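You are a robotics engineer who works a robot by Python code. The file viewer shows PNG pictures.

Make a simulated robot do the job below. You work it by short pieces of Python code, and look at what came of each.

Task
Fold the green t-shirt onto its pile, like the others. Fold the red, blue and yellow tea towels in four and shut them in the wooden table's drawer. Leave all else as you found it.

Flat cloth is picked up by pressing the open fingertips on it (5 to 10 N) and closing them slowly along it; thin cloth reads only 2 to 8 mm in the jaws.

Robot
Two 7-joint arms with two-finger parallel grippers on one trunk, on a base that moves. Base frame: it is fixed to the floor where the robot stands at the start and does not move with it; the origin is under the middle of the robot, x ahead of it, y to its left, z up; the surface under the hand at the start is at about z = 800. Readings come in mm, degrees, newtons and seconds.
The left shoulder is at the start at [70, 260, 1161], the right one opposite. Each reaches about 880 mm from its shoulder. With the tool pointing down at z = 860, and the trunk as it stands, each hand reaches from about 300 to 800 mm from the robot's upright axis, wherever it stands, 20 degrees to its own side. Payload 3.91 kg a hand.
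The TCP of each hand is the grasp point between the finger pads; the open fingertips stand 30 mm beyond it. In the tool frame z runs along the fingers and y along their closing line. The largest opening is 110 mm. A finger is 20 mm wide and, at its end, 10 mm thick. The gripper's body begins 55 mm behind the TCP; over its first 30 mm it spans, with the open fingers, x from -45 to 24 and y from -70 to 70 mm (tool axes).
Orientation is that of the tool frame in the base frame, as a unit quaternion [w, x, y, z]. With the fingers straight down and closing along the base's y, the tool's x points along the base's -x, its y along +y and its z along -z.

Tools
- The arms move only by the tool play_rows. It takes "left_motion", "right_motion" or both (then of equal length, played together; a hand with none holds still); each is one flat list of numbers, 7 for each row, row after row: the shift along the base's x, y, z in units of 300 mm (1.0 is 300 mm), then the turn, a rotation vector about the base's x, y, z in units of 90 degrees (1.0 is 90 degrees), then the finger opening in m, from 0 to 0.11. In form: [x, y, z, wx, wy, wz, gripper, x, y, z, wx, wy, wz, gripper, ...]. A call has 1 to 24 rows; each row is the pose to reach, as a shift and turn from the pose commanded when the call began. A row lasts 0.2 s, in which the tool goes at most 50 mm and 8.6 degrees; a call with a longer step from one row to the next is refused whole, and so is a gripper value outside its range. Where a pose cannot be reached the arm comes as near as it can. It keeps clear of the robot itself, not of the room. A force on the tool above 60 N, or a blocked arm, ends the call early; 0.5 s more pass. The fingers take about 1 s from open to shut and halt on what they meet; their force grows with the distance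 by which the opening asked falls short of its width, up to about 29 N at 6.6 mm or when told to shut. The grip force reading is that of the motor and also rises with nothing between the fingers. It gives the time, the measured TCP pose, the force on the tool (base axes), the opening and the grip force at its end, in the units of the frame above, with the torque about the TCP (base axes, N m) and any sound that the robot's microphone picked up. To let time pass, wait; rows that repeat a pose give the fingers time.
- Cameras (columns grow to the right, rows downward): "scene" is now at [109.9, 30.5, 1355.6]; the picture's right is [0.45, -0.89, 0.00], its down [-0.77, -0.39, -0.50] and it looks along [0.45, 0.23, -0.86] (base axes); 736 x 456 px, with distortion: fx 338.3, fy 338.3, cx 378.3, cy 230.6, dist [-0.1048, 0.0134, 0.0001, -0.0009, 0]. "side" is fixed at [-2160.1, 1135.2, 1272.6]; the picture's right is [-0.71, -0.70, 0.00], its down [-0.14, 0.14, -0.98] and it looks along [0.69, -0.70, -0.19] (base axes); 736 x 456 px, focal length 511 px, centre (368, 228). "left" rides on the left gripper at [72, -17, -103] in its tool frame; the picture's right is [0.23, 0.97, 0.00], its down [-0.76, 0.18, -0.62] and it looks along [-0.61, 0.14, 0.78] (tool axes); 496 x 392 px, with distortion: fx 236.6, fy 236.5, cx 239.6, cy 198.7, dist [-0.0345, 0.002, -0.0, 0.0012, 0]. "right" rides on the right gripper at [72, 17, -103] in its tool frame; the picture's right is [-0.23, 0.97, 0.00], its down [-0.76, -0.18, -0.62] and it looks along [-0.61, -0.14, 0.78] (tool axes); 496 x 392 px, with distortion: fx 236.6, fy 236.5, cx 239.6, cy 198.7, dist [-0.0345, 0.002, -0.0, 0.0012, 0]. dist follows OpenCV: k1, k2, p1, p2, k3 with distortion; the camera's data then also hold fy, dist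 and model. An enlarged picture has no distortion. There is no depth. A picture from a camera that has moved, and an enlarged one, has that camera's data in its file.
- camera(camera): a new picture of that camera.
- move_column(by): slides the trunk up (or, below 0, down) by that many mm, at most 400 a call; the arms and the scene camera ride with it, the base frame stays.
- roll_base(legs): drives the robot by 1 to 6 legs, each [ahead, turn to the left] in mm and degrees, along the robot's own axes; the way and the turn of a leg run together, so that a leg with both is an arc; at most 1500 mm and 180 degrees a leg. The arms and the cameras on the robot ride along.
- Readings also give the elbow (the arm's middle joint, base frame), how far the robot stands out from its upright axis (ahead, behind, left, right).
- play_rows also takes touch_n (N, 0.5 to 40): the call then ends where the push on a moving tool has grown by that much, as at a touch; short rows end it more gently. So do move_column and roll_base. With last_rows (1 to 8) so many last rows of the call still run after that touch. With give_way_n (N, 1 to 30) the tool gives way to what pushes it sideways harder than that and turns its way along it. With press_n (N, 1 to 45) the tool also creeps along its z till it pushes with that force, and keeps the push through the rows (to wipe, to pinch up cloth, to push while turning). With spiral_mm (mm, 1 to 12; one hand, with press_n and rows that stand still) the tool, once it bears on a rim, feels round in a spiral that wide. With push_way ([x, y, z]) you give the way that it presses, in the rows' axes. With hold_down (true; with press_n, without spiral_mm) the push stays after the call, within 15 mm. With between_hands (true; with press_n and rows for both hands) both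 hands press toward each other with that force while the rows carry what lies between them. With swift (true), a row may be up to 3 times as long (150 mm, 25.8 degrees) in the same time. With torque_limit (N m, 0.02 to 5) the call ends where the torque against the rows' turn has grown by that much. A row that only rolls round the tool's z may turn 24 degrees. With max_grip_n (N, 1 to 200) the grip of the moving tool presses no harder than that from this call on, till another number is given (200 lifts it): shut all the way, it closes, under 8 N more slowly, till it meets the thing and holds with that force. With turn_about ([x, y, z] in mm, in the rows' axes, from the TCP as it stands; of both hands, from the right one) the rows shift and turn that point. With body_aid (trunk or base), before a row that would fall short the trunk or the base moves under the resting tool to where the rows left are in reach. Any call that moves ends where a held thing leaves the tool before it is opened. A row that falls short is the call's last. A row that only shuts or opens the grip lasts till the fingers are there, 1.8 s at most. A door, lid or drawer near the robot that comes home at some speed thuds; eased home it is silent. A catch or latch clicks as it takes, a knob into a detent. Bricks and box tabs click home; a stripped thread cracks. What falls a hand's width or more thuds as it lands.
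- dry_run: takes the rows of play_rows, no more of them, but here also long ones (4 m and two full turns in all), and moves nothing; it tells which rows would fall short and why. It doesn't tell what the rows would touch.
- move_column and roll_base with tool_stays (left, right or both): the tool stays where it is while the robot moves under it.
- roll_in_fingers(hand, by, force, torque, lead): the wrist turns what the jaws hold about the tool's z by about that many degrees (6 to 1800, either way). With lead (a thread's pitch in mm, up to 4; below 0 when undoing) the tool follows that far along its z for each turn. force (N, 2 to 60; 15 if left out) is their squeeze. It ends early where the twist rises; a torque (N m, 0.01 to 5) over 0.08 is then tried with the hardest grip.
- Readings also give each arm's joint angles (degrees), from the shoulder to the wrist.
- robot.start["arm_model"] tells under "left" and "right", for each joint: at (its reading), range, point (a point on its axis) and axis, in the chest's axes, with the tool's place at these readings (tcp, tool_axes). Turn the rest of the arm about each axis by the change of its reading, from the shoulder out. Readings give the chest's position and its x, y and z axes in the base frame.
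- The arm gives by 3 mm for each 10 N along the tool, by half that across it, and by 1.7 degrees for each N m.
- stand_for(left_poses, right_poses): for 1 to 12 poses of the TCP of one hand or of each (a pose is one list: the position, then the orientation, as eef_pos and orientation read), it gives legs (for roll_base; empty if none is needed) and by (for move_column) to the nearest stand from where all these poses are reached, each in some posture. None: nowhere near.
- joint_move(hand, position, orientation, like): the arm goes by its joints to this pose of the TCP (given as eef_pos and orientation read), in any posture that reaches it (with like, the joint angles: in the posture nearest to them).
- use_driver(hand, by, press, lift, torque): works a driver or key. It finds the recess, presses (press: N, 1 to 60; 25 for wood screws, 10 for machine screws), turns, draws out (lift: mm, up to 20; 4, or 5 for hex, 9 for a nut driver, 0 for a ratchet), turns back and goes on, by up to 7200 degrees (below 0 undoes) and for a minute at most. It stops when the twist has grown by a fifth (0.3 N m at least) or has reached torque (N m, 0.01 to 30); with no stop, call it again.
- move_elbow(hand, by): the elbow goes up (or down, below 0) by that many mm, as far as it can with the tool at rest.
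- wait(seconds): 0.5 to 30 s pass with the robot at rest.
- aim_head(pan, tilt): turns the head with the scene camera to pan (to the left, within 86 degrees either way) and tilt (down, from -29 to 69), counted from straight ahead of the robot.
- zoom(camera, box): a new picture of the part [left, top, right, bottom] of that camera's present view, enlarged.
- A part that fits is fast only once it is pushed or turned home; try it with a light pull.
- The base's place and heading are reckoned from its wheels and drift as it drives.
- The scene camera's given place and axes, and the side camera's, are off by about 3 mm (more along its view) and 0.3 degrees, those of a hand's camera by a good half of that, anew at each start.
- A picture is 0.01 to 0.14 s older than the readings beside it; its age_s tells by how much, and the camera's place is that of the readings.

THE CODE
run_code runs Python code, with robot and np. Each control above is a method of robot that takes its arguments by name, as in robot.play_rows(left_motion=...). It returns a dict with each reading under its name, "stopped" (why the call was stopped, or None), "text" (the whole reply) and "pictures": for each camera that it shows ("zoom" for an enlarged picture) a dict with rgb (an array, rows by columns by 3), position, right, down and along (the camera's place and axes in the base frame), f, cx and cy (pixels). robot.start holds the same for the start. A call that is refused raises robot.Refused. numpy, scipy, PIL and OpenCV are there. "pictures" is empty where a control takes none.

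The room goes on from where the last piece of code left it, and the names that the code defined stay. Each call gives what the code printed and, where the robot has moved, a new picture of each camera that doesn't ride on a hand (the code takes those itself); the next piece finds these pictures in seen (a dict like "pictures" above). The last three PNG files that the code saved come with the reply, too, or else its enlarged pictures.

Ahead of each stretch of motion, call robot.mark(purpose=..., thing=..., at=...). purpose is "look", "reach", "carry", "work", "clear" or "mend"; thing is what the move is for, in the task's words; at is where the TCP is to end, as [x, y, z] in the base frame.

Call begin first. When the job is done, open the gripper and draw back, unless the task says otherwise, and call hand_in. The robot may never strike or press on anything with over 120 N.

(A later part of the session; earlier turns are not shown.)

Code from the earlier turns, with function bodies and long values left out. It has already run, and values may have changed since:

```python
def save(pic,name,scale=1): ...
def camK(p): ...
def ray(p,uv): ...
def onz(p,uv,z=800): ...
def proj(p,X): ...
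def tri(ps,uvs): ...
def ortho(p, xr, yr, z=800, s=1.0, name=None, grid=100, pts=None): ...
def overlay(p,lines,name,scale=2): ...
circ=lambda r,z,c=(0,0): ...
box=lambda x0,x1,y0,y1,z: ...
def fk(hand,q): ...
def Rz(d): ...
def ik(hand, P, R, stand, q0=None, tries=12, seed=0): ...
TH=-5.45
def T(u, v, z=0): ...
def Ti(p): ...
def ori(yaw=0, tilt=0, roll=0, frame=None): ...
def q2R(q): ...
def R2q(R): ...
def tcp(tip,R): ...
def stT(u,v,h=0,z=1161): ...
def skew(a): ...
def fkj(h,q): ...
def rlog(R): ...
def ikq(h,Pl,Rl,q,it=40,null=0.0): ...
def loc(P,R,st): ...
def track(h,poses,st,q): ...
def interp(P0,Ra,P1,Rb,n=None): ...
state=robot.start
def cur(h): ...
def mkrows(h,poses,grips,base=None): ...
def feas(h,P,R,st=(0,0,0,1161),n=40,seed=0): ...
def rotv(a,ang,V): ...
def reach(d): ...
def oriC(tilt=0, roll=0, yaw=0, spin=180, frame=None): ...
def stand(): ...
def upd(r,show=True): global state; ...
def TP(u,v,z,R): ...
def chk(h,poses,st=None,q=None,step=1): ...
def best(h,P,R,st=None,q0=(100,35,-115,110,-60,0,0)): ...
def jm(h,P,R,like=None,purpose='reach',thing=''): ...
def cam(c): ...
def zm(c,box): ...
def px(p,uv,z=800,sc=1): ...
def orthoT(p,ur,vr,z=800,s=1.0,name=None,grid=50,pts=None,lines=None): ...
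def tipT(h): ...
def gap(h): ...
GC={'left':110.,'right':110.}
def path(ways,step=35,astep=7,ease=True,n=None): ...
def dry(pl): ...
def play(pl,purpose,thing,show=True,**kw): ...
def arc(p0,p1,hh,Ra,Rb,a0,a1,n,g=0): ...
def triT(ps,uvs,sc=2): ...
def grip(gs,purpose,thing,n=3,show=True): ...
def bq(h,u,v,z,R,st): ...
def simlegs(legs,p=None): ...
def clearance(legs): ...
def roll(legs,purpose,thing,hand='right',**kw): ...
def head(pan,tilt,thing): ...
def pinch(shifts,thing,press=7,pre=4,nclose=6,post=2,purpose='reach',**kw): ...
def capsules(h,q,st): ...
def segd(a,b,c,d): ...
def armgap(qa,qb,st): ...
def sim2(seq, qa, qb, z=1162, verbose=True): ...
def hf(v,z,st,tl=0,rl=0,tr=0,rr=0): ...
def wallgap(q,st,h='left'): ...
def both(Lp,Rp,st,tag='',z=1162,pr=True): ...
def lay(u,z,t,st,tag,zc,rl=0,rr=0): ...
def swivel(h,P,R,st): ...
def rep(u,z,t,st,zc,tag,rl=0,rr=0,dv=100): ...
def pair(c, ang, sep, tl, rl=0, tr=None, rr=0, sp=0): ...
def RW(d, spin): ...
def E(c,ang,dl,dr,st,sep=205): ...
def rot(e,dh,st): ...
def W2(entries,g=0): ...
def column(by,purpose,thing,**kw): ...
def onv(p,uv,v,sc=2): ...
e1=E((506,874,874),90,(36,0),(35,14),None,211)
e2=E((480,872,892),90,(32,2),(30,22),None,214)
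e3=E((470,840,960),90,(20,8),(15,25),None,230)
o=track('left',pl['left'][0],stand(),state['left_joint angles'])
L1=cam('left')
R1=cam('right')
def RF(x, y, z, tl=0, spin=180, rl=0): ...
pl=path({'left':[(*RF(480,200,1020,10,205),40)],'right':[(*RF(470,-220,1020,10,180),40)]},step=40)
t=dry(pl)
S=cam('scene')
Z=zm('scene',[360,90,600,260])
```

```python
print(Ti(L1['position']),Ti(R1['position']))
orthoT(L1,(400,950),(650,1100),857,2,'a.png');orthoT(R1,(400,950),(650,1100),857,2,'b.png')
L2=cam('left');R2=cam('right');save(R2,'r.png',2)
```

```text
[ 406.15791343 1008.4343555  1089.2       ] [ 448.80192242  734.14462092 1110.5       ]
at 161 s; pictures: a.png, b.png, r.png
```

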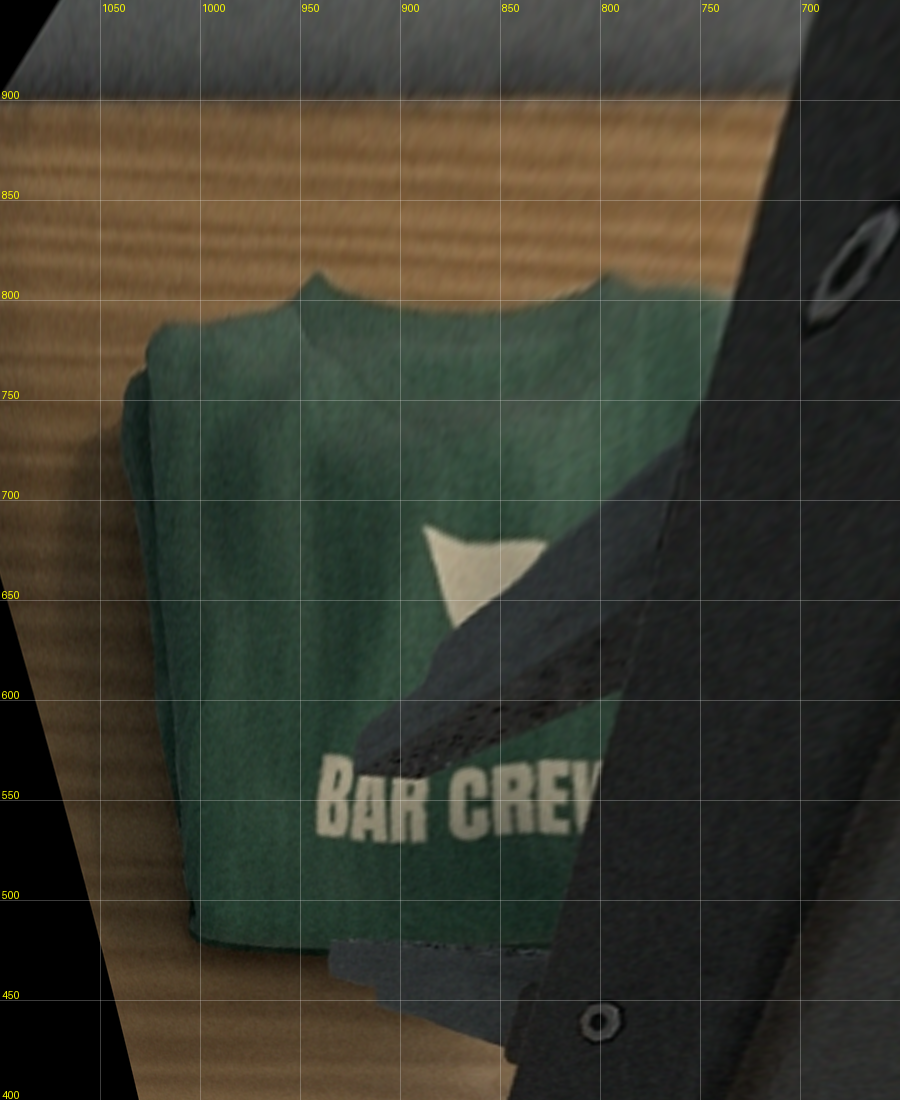

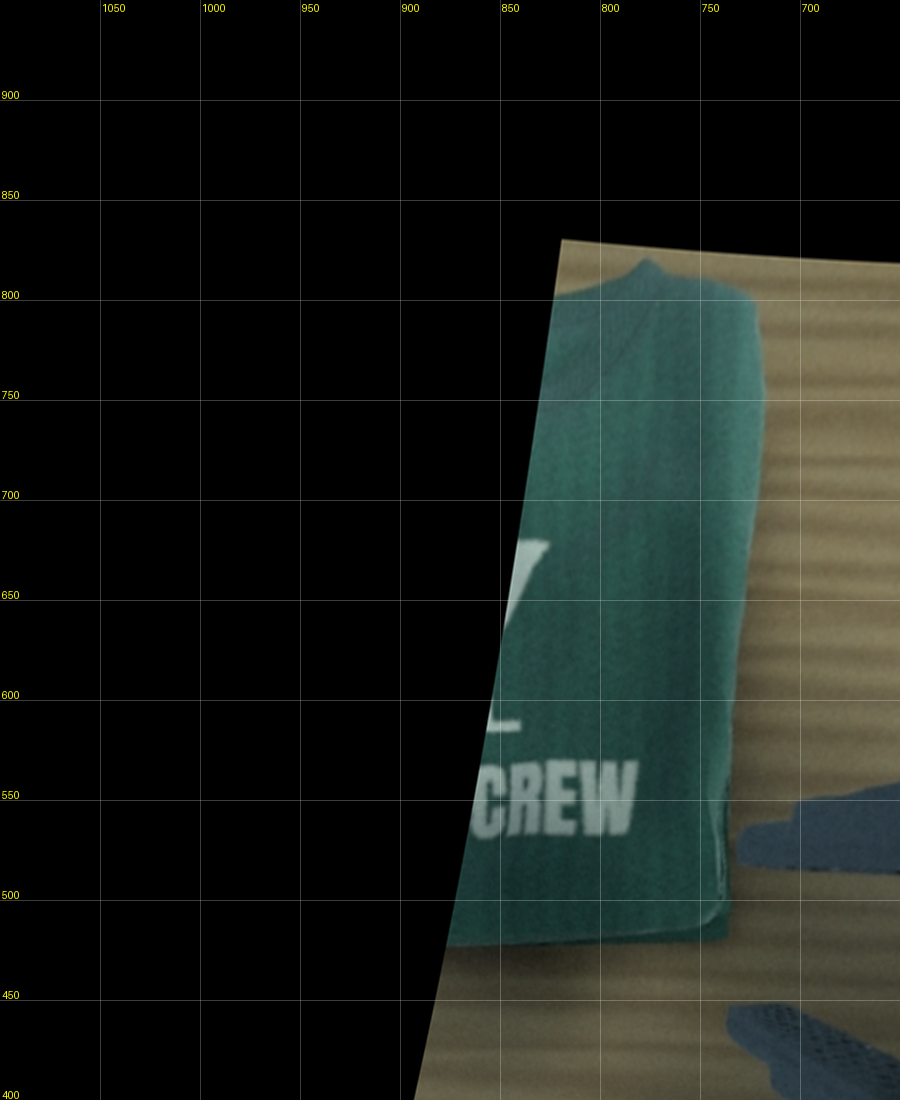

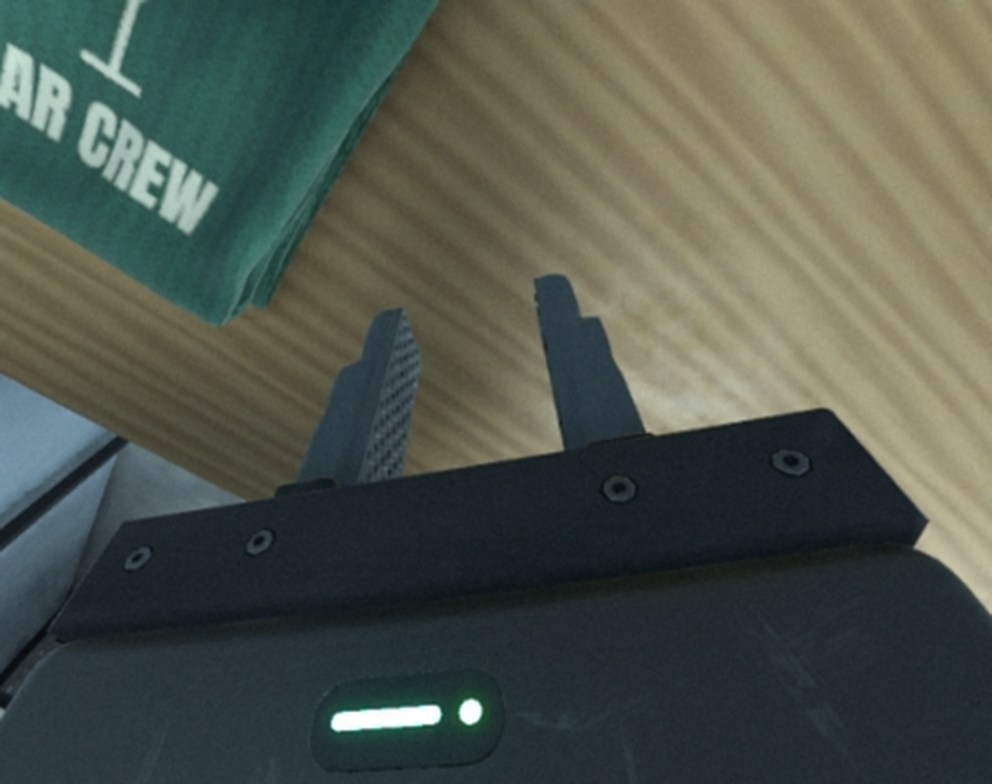

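```python
for st in [(172,421,49),(208,462,49),(208,462,42),(212,470,38)]:
    for tl in ((35,0),(45,0),(42,10),(35,15)):
        both((745,1052,843,RW(tl,180)),(745,695,843,RW((0,0),270)),st,str(tl),z=1200)
```

```text
(35, 0) [172 421  49] L 262.7 [111, 11, -144, 94, 11, -4, -36] R 0.0 [96, 26, -116, 83, -68, 8, -74] gap 134 wall 127
(45, 0) [172 421  49] L 458.9 [53, -20, -144, 5, -2, 70, -60] R 0.0 [96, 26, -116, 83, -68, 8, -74] gap 139 wall 227
(42, 10) [172 421  49] L 64.2 [93, -3, -144, 50, -5, 6, -57] R 0.0 [96, 26, -116, 83, -68, 8, -74] gap 162 wall 42
(35, 15) [172 421  49] L 249.8 [67, -20, -134, 5, -39, 41, -93] R 0.0 [96, 26, -116, 83, -68, 8, -74] gap 157 wall 133
(35, 0) [208 462  49] L 4.7 [78, -15, -144, 7, -15, 42, -64] R 0.0 [97, 31, -115, 98, -68, 3, -65] gap 181 wall -2
(45, 0) [208 462  49] L 0.1 [79, -3, -108, 27, -26, 18, -94] R 0.0 [97, 31, -115, 98, -68, 3, -65] gap 196 wall -12
(42, 10) [208 462  49] L 0.0 [80, -2, -105, 37, -30, 0, -96] R 0.0 [97, 31, -115, 98, -68, 3, -65] gap 175 wall 10
(35, 15) [208 462  49] L 0.1 [81, -9, -108, 27, -37, 0, -96] R 0.0 [97, 31, -115, 98, -68, 3, -65] gap 168 wall 16
(35, 0) [208 462  42] L 0.0 [83, 5, -107, 34, -39, 14, -92] R 0.0 [96, 21, -115, 90, -67, 6, -69] gap 194 wall -14
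(45, 0) [208 462  42] L 0.0 [79, 14, -102, 49, -27, 5, -93] R 0.0 [96, 21, -115, 90, -67, 6, -69] gap 199 wall -10
(42, 10) [208 462  42] L 0.0 [80, 13, -102, 54, -30, -9, -92] R 0.0 [96, 21, -115, 90, -67, 6, -69] gap 183 wall 5
(35, 15) [208 462  42] L 0.0 [82, 7, -104, 49, -39, -12, -91] R 0.0 [96, 21, -115, 90, -67, 6, -69] gap 168 wall 21
(35, 0) [212 470  38] L 0.0 [83, 16, -103, 50, -39, 4, -89] R 0.0 [96, 16, -115, 87, -67, 7, -71] gap 195 wall -15
(45, 0) [212 470  38] L 0.0 [79, 23, -101, 60, -27, -2, -91] R 0.0 [96, 16, -115, 87, -67, 7, -71] gap 206 wall -17
(42, 10) [212 470  38] L 0.0 [80, 21, -102, 65, -31, -15, -90] R 0.0 [96, 16, -115, 87, -67, 7, -71] gap 184 wall 9
(35, 15) [212 470  38] L 0.0 [83, 16, -103, 61, -40, -18, -87] R 0.0 [96, 16, -115, 87, -67, 7, -71] gap 171 wall 17
at 161 s; pictures: none, as the robot has not moved
```

```python
legs=[[54,-7]];clearance(legs)
roll(legs,'mend','green t-shirt, squaring on the pile')
RL=RW((40,0),90);RR=RW((0,0),270)
pl=path({'left':[((560,1000,990),RW((22,0),160),10),((715,1056,915),RL,0),((752,1058,875),RL,0)],'right':[((720,650,980),RW((4,0),250),50),((745,685,915),RR,50),((745,688,875),RR,50)]},step=35,astep=8)
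o=track('left',pl['left'][0],stand(),state['left_joint angles']);print([wallgap(a[1],stand()) for a in o],[round(a[0]) for a in o])
t=dry(pl)
```

```text
end [210.4 459.6  41.7] column (array([-21., 222.]), array([245., 507.])) arms (array([108., 379.]), array([ 769., 1021.]))
t=162.7 stopped: None | base uv [214. 458.] hd 41.9 chest z 1231.6
   left tip uvz [ 435.3  927.5 1020.3] F [0.0, 0.0, 0.2] gap 39.6 grip 0.1 q [ 119   29 -115  123  -69    6   26]
   right tip uvz [ 707.2  607.8 1021.2] F [-0.3, 0.3, 0.6] gap 39.6 grip 0.1 q [ 122   30 -119  126  -65    5    2]
[55, 54, 52, 49, 46, 43, 40, 38, 35, 34, 33, 33, 34, 34, 34, 31, 29, 27, 26, 26, 27, 27, 26, 26] [0, 0, 0, 0, 0, 0, 0, 0, 0, 0, 0, 0, 0, 0, 0, 0, 0, 0, 0, 0, 0, 0, 0, 0]
dry(24 rows): every row is in reach
at 163 s; pictures: scene, side
```

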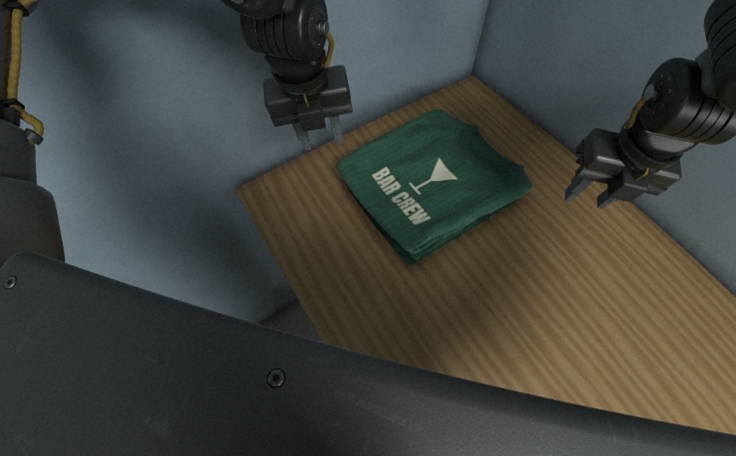

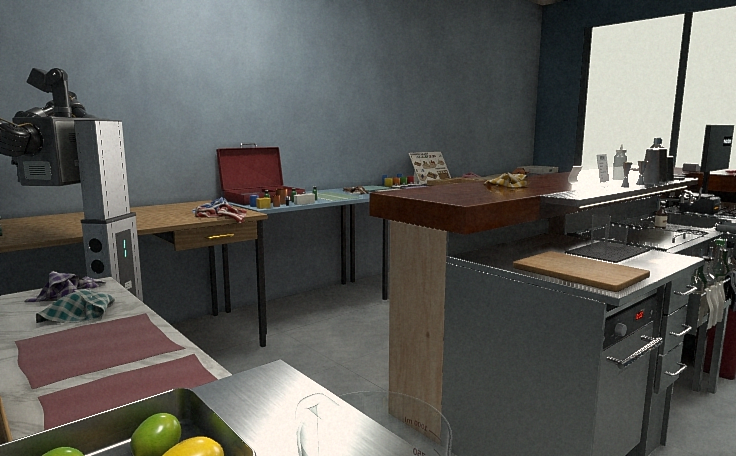

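```python
S=seen['scene'];Zw=zm('scene',[220,50,540,280]);orthoT(Zw,(250,1080),(650,1200),800,1.3,'a.png')
RL=RW((40,7),90)
pl=path({'left':[((560,985,990),RW((22,6),160),10),((715,1052,915),RL,0),((752,1056,875),RL,0)],'right':[((720,650,980),RW((4,0),250),50),((745,685,915),RR,50),((745,688,875),RR,50)]},step=35,astep=8)
o=track('left',pl['left'][0],stand(),state['left_joint angles']);print([wallgap(a[1],stand()) for a in o])
print([round(1130-max(Ti(a)[1],Ti(b)[1])-r) for a,b,r in capsules('left',o[-1][1],stand())])
```

```text
[56, 57, 57, 57, 56, 54, 52, 50, 47, 45, 43, 42, 43, 43, 43, 44, 45, 47, 48, 46, 46, 41, 39, 38]
[106, 66, 54, 47, 38, 103, 61]
at 163 s; pictures: a.png
```

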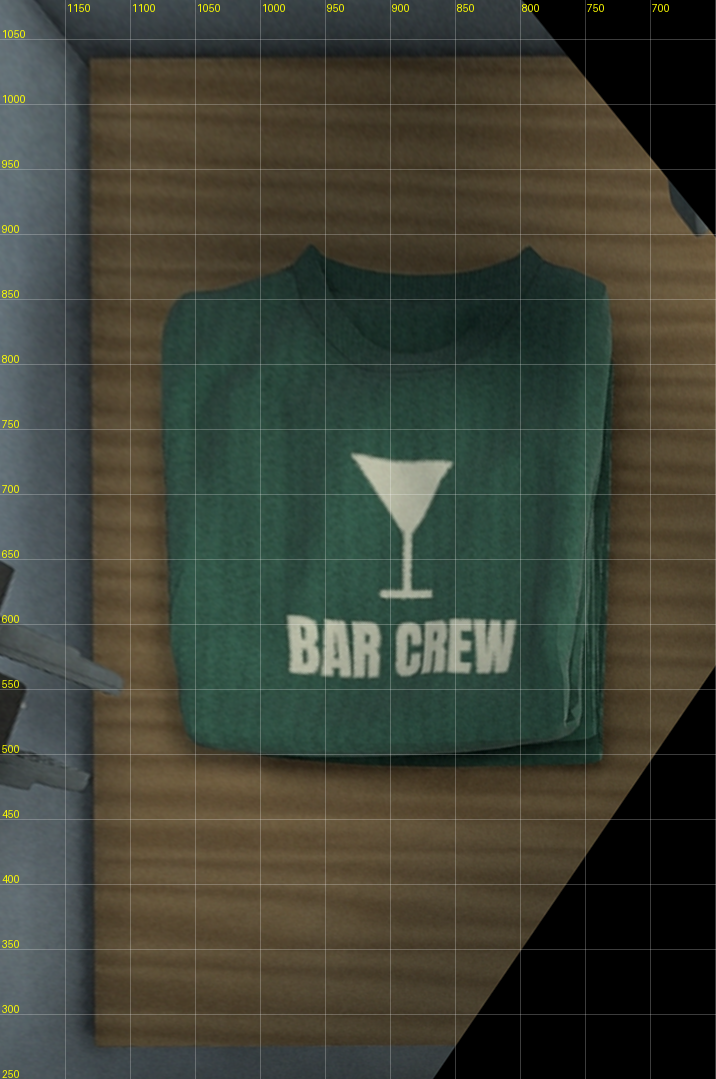

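```python
t=dry(pl)
if 'every row' in t: play(pl,'mend','green t-shirt, squaring on the pile')
L1=cam('left');R1=cam('right');save(L1,'l.png',2);save(R1,'r.png',2)
```

```text
dry(24 rows): every row is in reach
t=168.0 stopped: None | base uv [214. 458.] hd 41.9 chest z 1230.8
   left tip uvz [ 752.5 1056.   874.5] F [-0.5, 0.4, 0.2] gap 0.0 grip 23.0 q [  89    7 -131   50  -17    6 -160]
   right tip uvz [746.3 687.8 874.4] F [-0.2, -0.1, 0.5] gap 48.8 grip 0.0 q [ 102   17 -126   92  -58   10  -65]
   ["left joints allow a turn about the tool's z of: [20.0, -360.0]", "right joints allow a turn about the tool's z of: [240.0, -110.0]"]
at 168 s; pictures: scene, side, l.png, r.png
```

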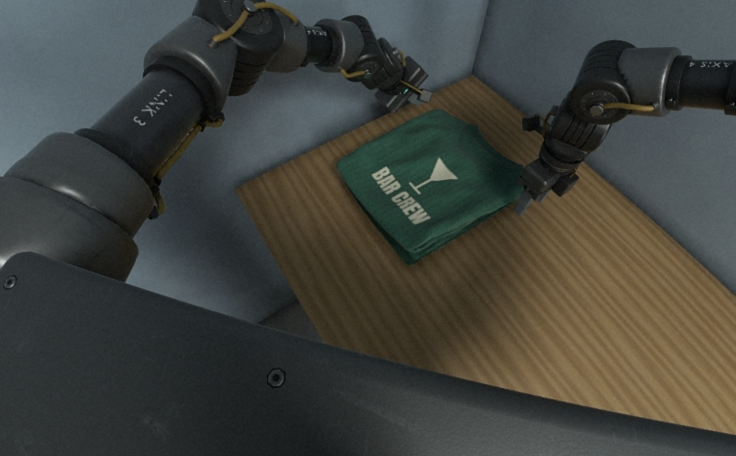

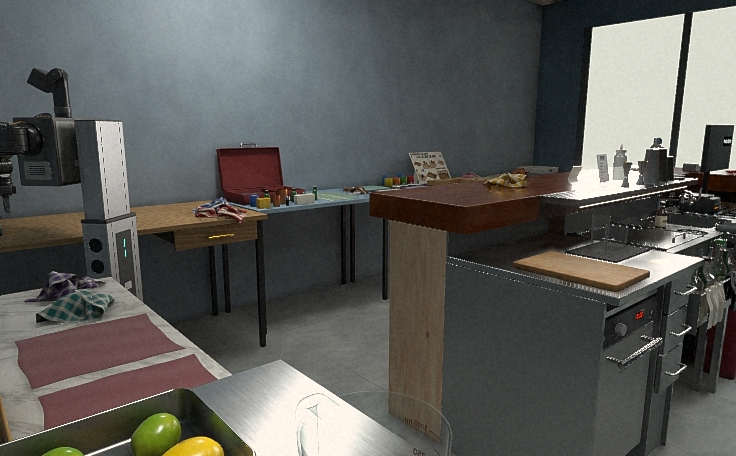

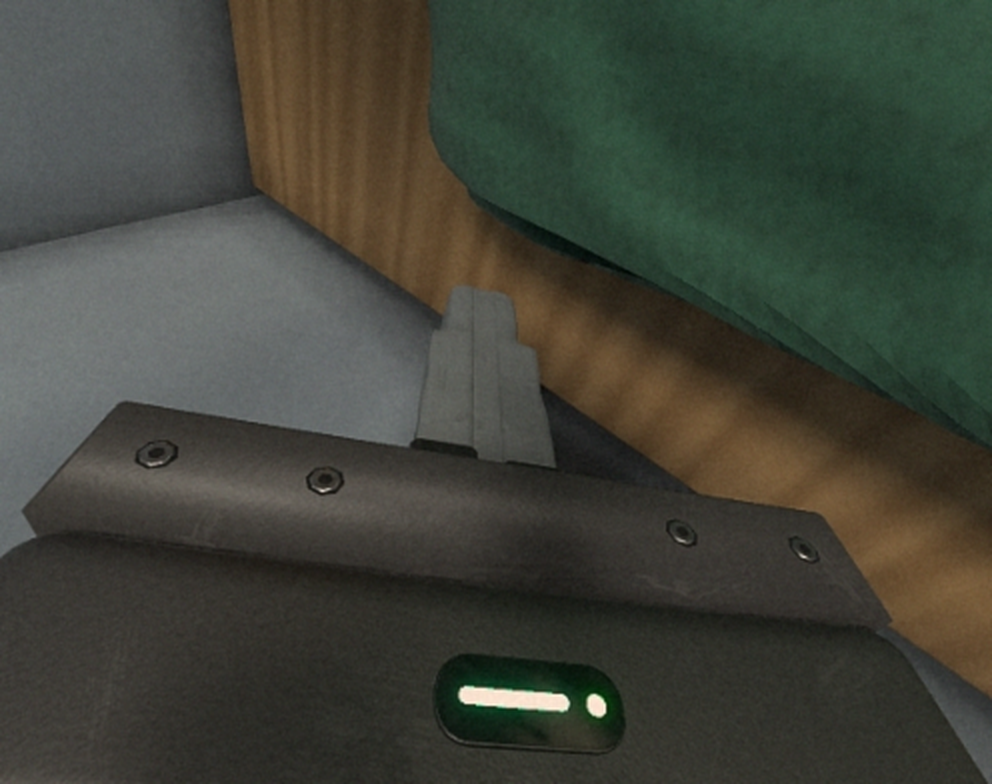

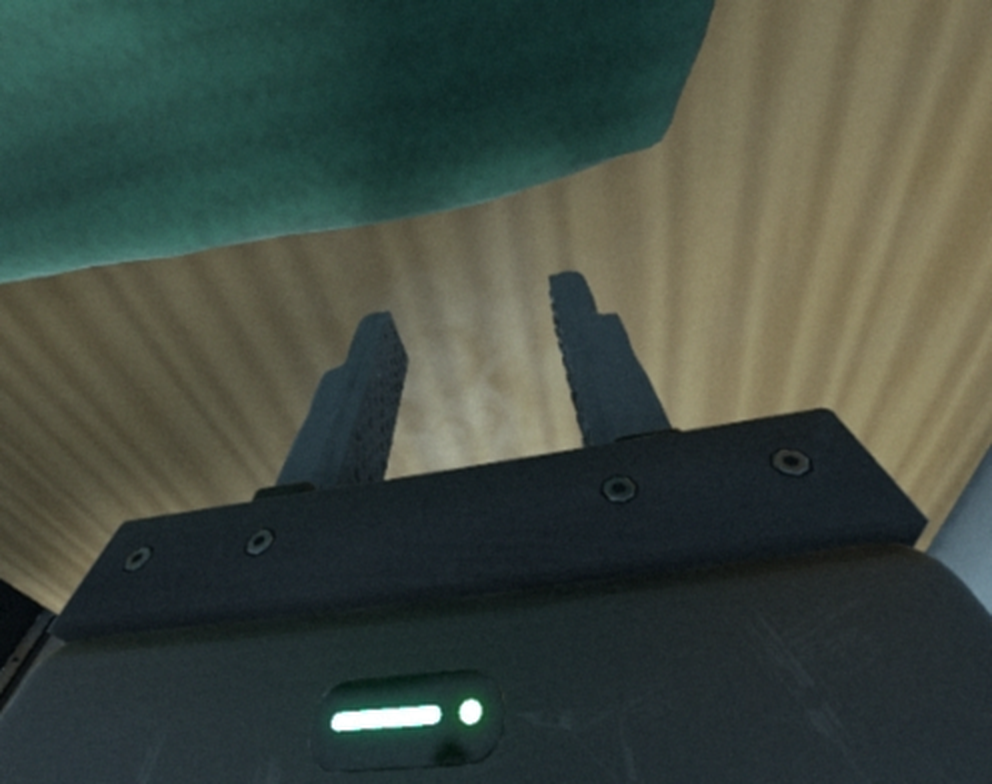

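```python
print(triT([Z,R1],[(1170,522),(660,143)]))
for z in (830,845,860): print(z,px(R1,[(660,143),(500,197),(300,232),(100,267)],z,2)[:,:2].tolist(),px(L1,[(432,130),(470,195),(545,246),(640,280),(800,352)],z,2)[:,:2].tolist())
```

```text
(array([811.1, 719.6, 851.2]), [2.6, 2.6])
830 [[815.6, 716.3], [759.1, 710.9], [683.0, 715.7], [597.3, 722.2]] [[825.0, 1027.1], [800.6, 1043.3], [761.6, 1046.6], [723.7, 1040.3], [672.0, 1035.6]]
845 [[811.1, 720.1], [759.5, 715.1], [689.8, 719.5], [611.3, 725.5]] [[810.7, 1021.1], [788.7, 1035.7], [753.7, 1038.6], [719.6, 1033.0], [673.1, 1028.8]]
860 [[806.7, 723.9], [759.8, 719.3], [696.5, 723.4], [625.4, 728.8]] [[796.4, 1015.2], [776.8, 1028.1], [745.7, 1030.7], [715.5, 1025.7], [674.2, 1021.9]]
at 168 s; pictures: none, as the robot has not moved
```

```python
pl=path({'left':[((765,1057,838),RL,0),((765,1035,839),RL,0),((765,1014,842),RW((40,3),90),0)],'right':[((752,696,838),RR,50),((752,714,839),RR,50),((752,733,842),RR,50)]},step=10)
t=dry(pl)
if 'every row' in t: play(pl,'mend','green t-shirt, squaring on the pile')
L1=cam('left');R1=cam('right');save(L1,'l.png',2);save(R1,'r.png',2);save(zm('scene',[320,90,560,270]),'a.png',2)
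```

```text
dry(10 rows): every row is in reach
t=170.5 stopped: None | base uv [214. 458.] hd 41.9 chest z 1230.9
   left tip uvz [ 765.5 1018.5  845.6] F [1.6, 6.1, 3.5] gap 0.0 grip 22.8 q [  85    4 -130   48  -16    7 -159]
   right tip uvz [751.1 733.5 843.7] F [-1.3, -3.5, 6.0] gap 48.4 grip 0.1 q [  97   10 -127   77  -57   14  -69]
   ["left joints allow a turn about the tool's z of: [20.0, -360.0]", "right joints allow a turn about the tool's z of: [250.0, -110.0]"]
at 172 s; pictures: scene, side, l.png, r.png, a.png
```

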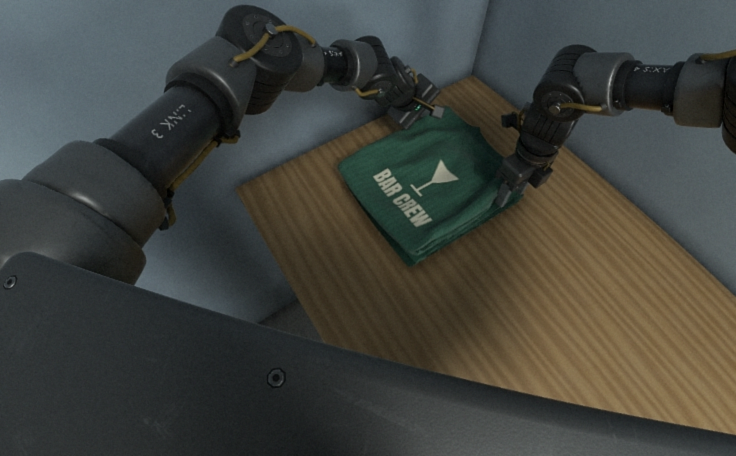

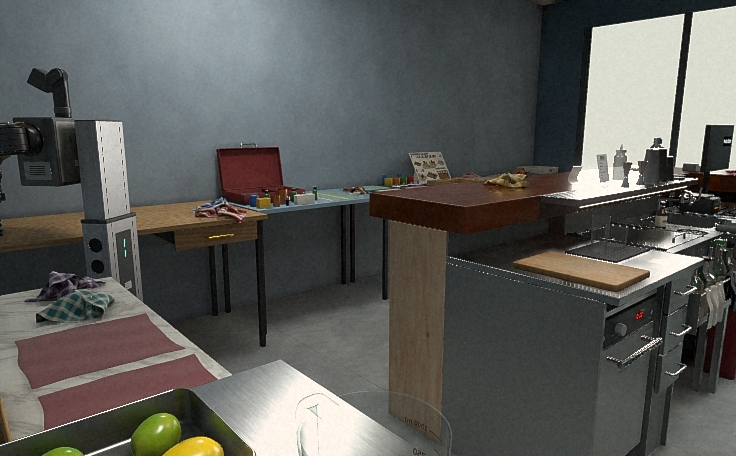

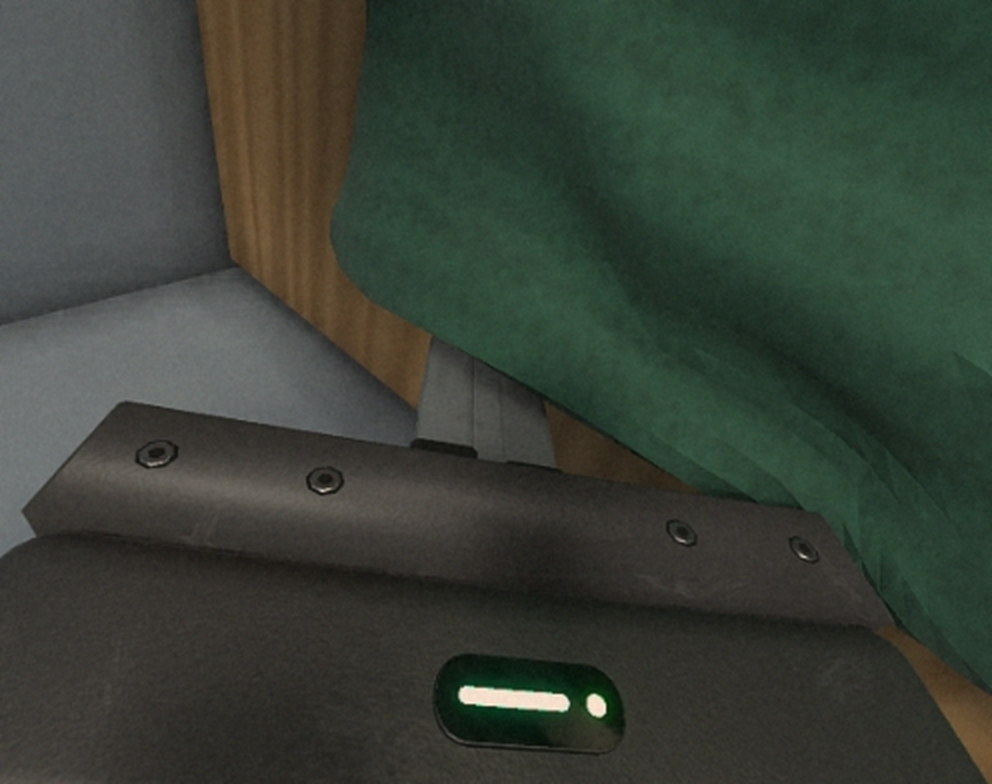

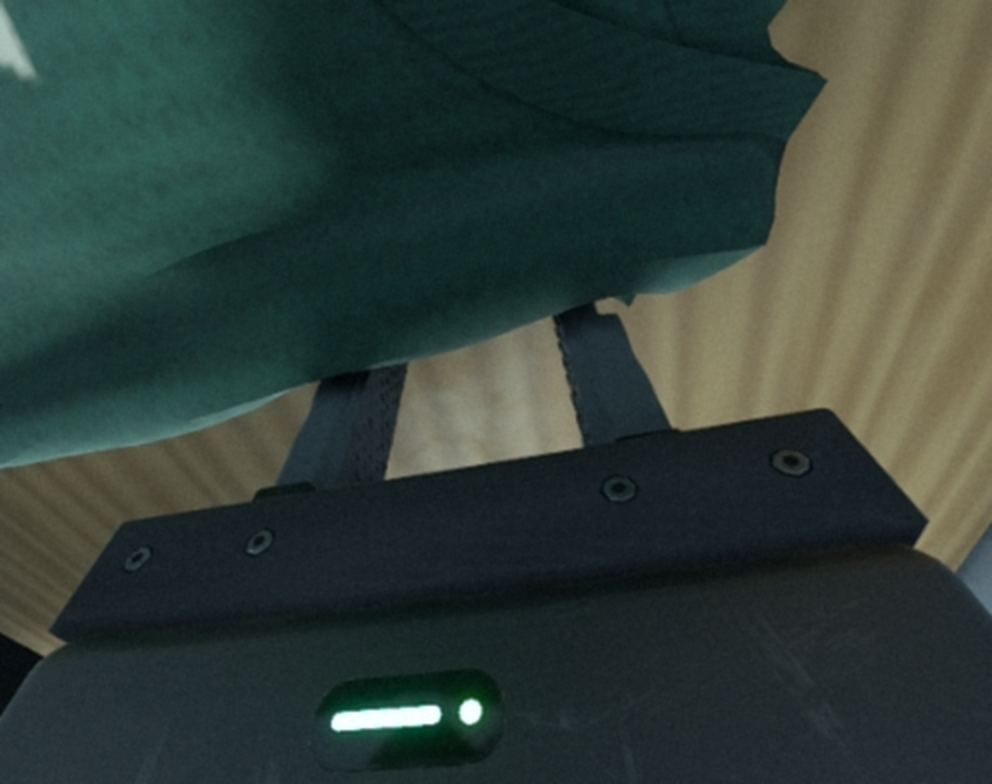

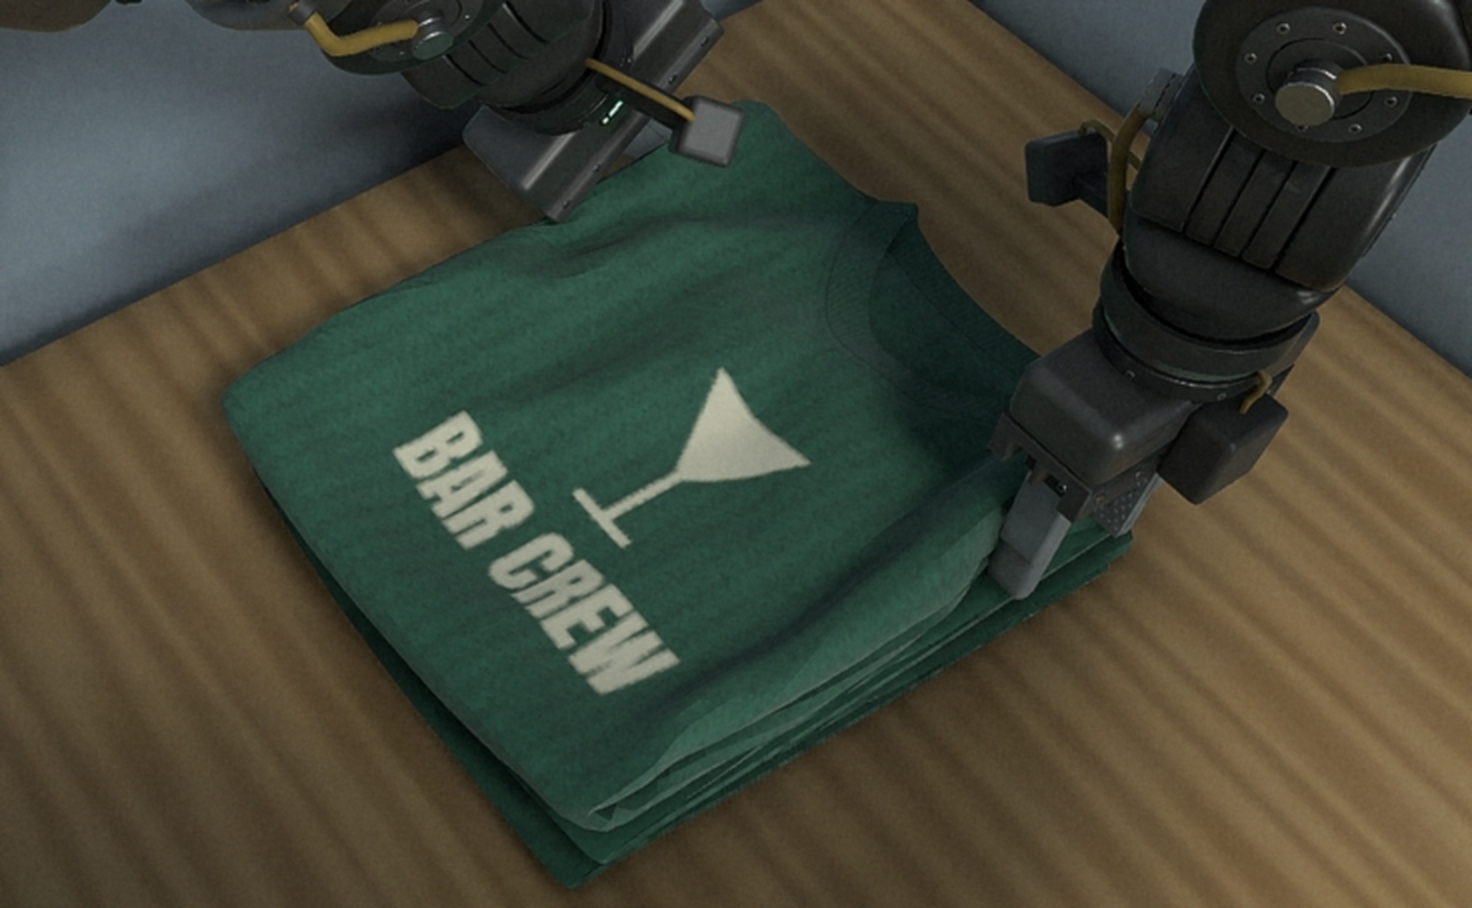

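```python
pl=path({'left':[((765,1046,848),RW((40,6),90),0),((745,1052,900),RL,10),((600,990,1000),RW((22,8),130),30)],'right':[((752,705,846),RR,50),((750,690,900),RR,50),((720,610,1000),RW((6,4),245),40)]},step=30)
o=track('left',pl['left'][0],stand(),state['left_joint angles']);print(min([wallgap(a[1],stand()) for a in o]))
t=dry(pl)
if 'every row' in t: play(pl,'clear','green t-shirt')
Z2=zm('scene',[320,90,560,270]);save(Z2,'a.png',2);orthoT(Z2,(400,950),(650,1100),865,2,'b.png');L1=cam('left');save(L1,'l.png',2)
```

```text
43
dry(11 rows): every row is in reach
t=178.1 stopped: None | base uv [214. 458.] hd 41.9 chest z 1232.6
   left tip uvz [600.4 985.9 996.9] F [-0.1, 0.6, -0.4] gap 29.6 grip 0.0 q [ 110   22 -117   95  -54   -1 -108]
   right tip uvz [720.7 610.  997.9] F [-0.2, 0.2, 0.1] gap 41.6 grip 0.1 q [ 118   31 -119  122  -66    5  -26]
   ["left joints allow a turn about the tool's z of: [70.0, -290.0]", "right joints allow a turn about the tool's z of: [200.0, -150.0]"]
at 178 s; pictures: scene, side, a.png, b.png, l.png
```

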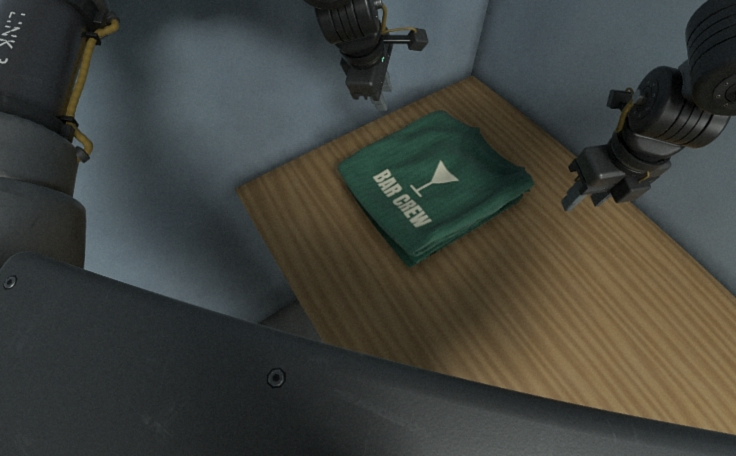

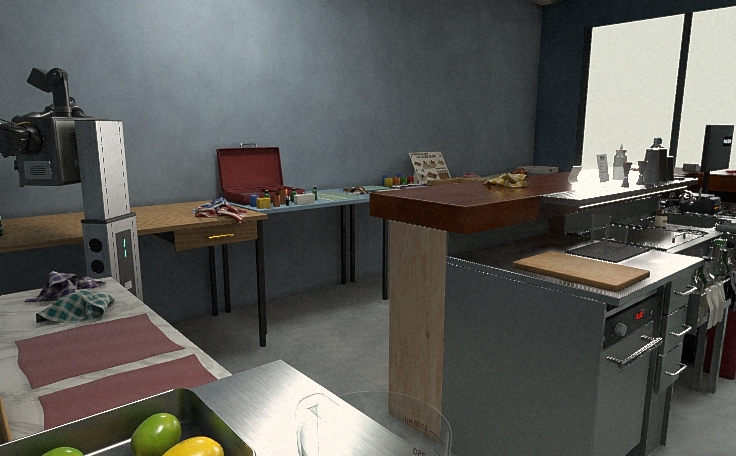

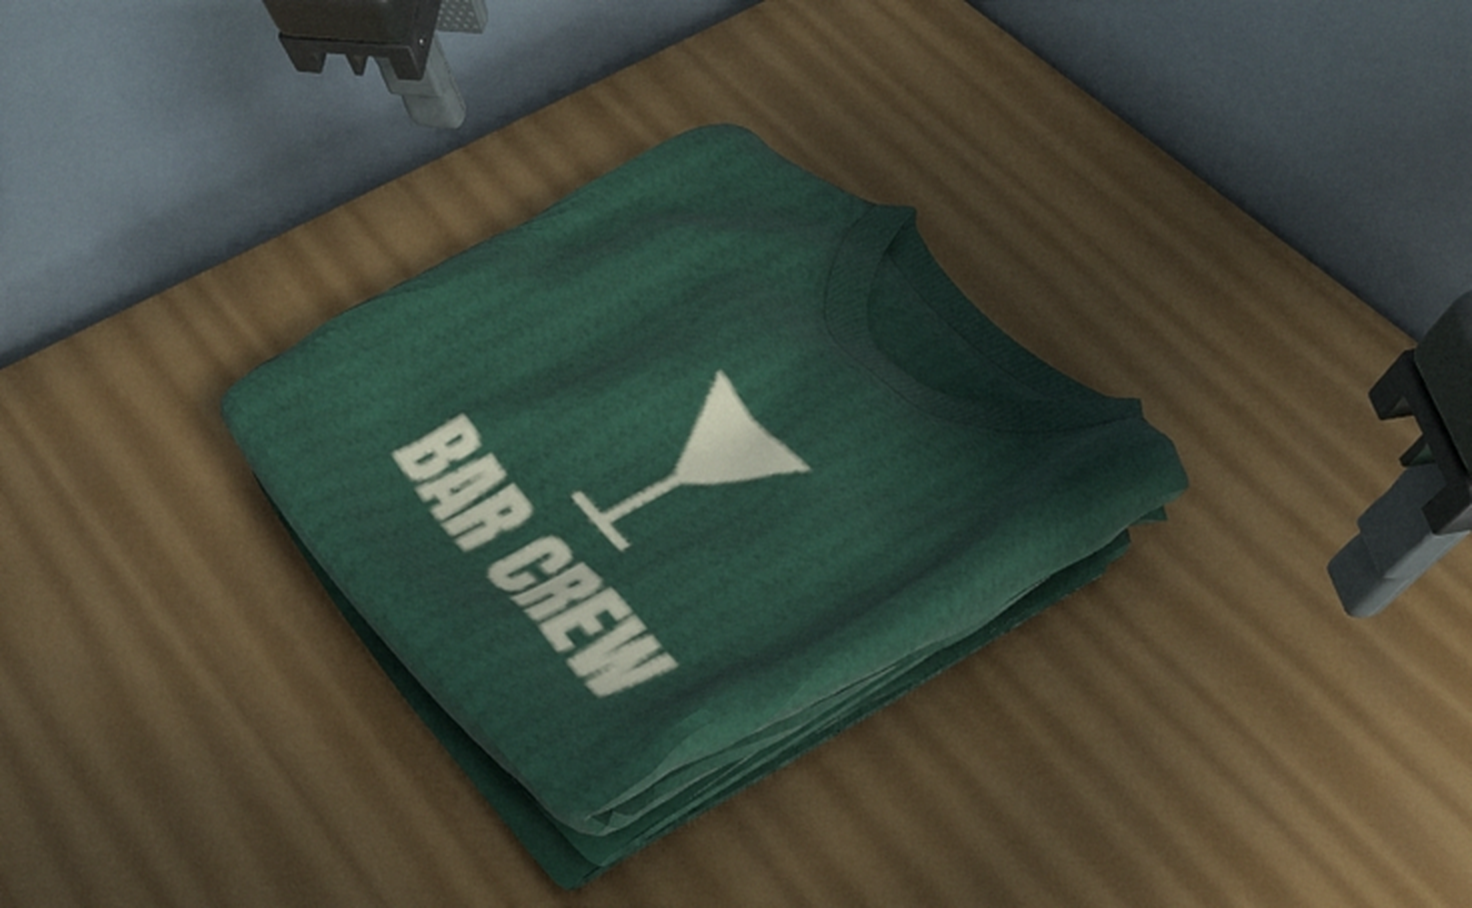

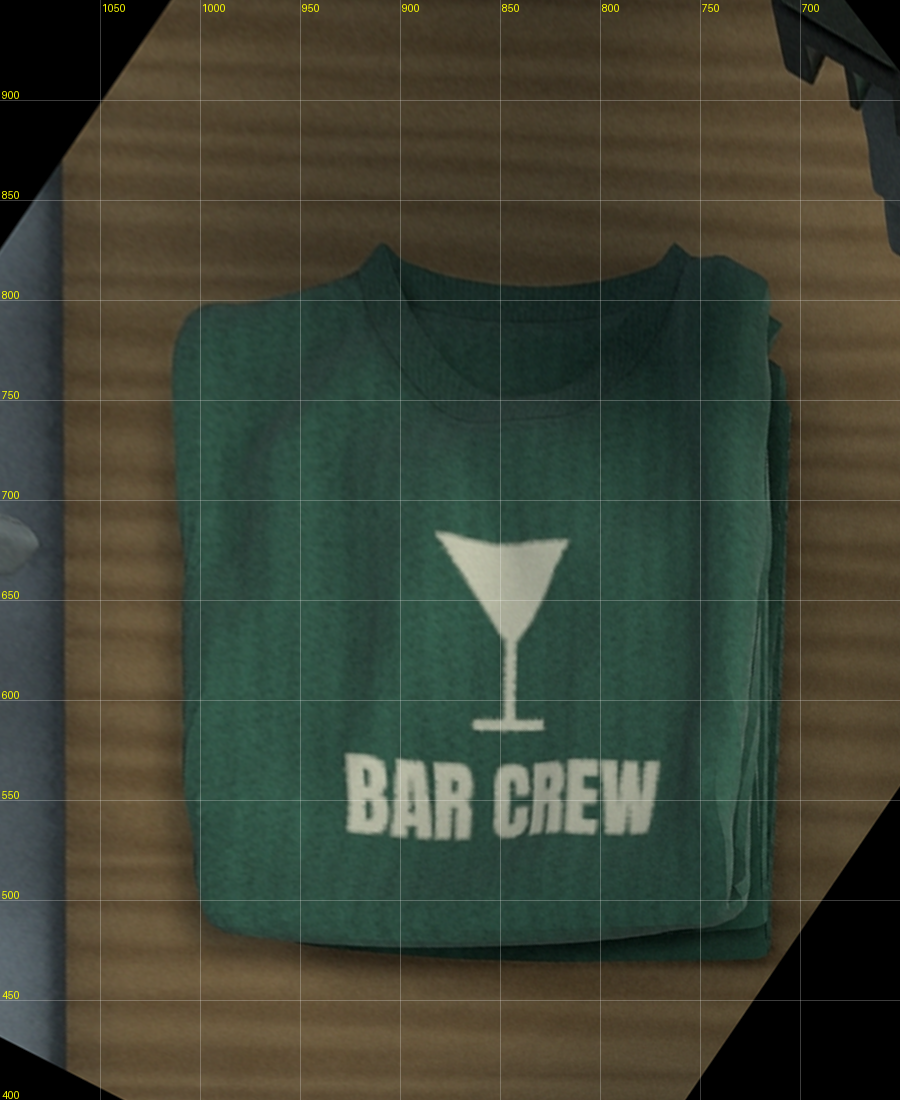

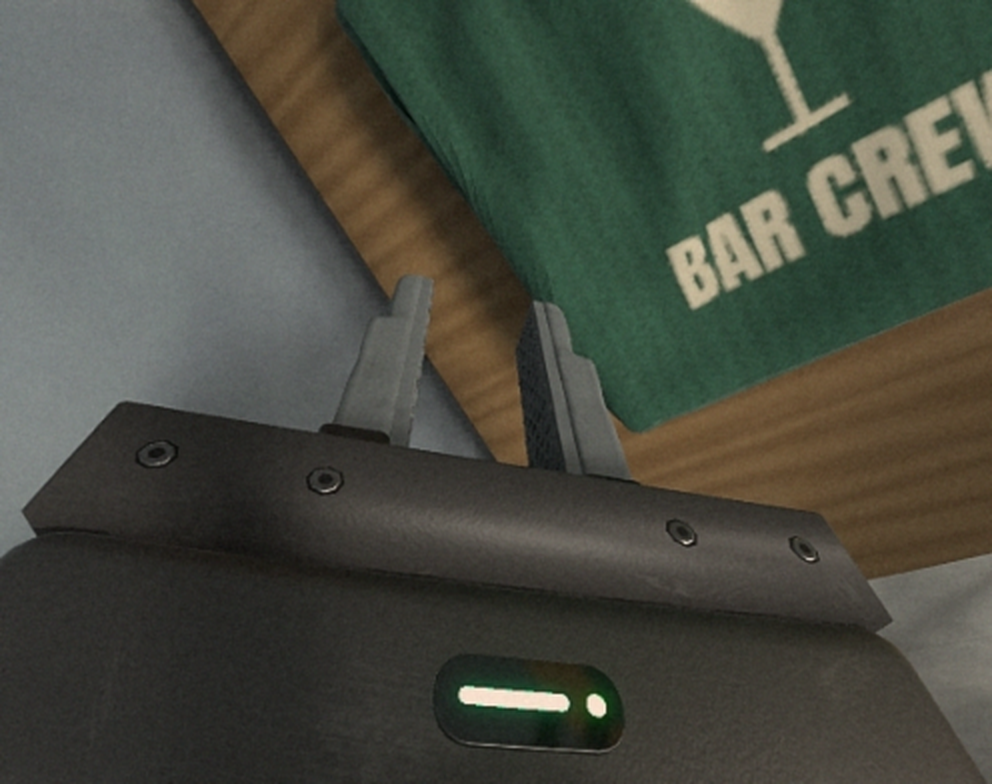

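```python
r=robot.camera(camera='scene');print(r['text'][:300])
print(np.round(tipT('left')),np.round(tipT('right')),stand(),GC)
print('left edge',px(L1,[(338,15),(385,88),(470,205),(635,432)],852,2)[:,:2].tolist())
ZD=zm('side',[160,185,280,260]);save(ZD,'a.png',2)
ZB=zm('side',[340,130,736,456]);save(ZB,'b.png',2)
```

```text
taken
[600. 986. 997.] [721. 610. 998.] (256.4, 435.3, 36.4, 1232.6) {'left': np.float64(30.0), 'right': np.float64(40.0)}
left edge [[783.8, 1025.4], [737.0, 1024.0], [655.4, 1016.4], [481.8, 999.0]]
at 178 s; pictures: a.png, b.png
```

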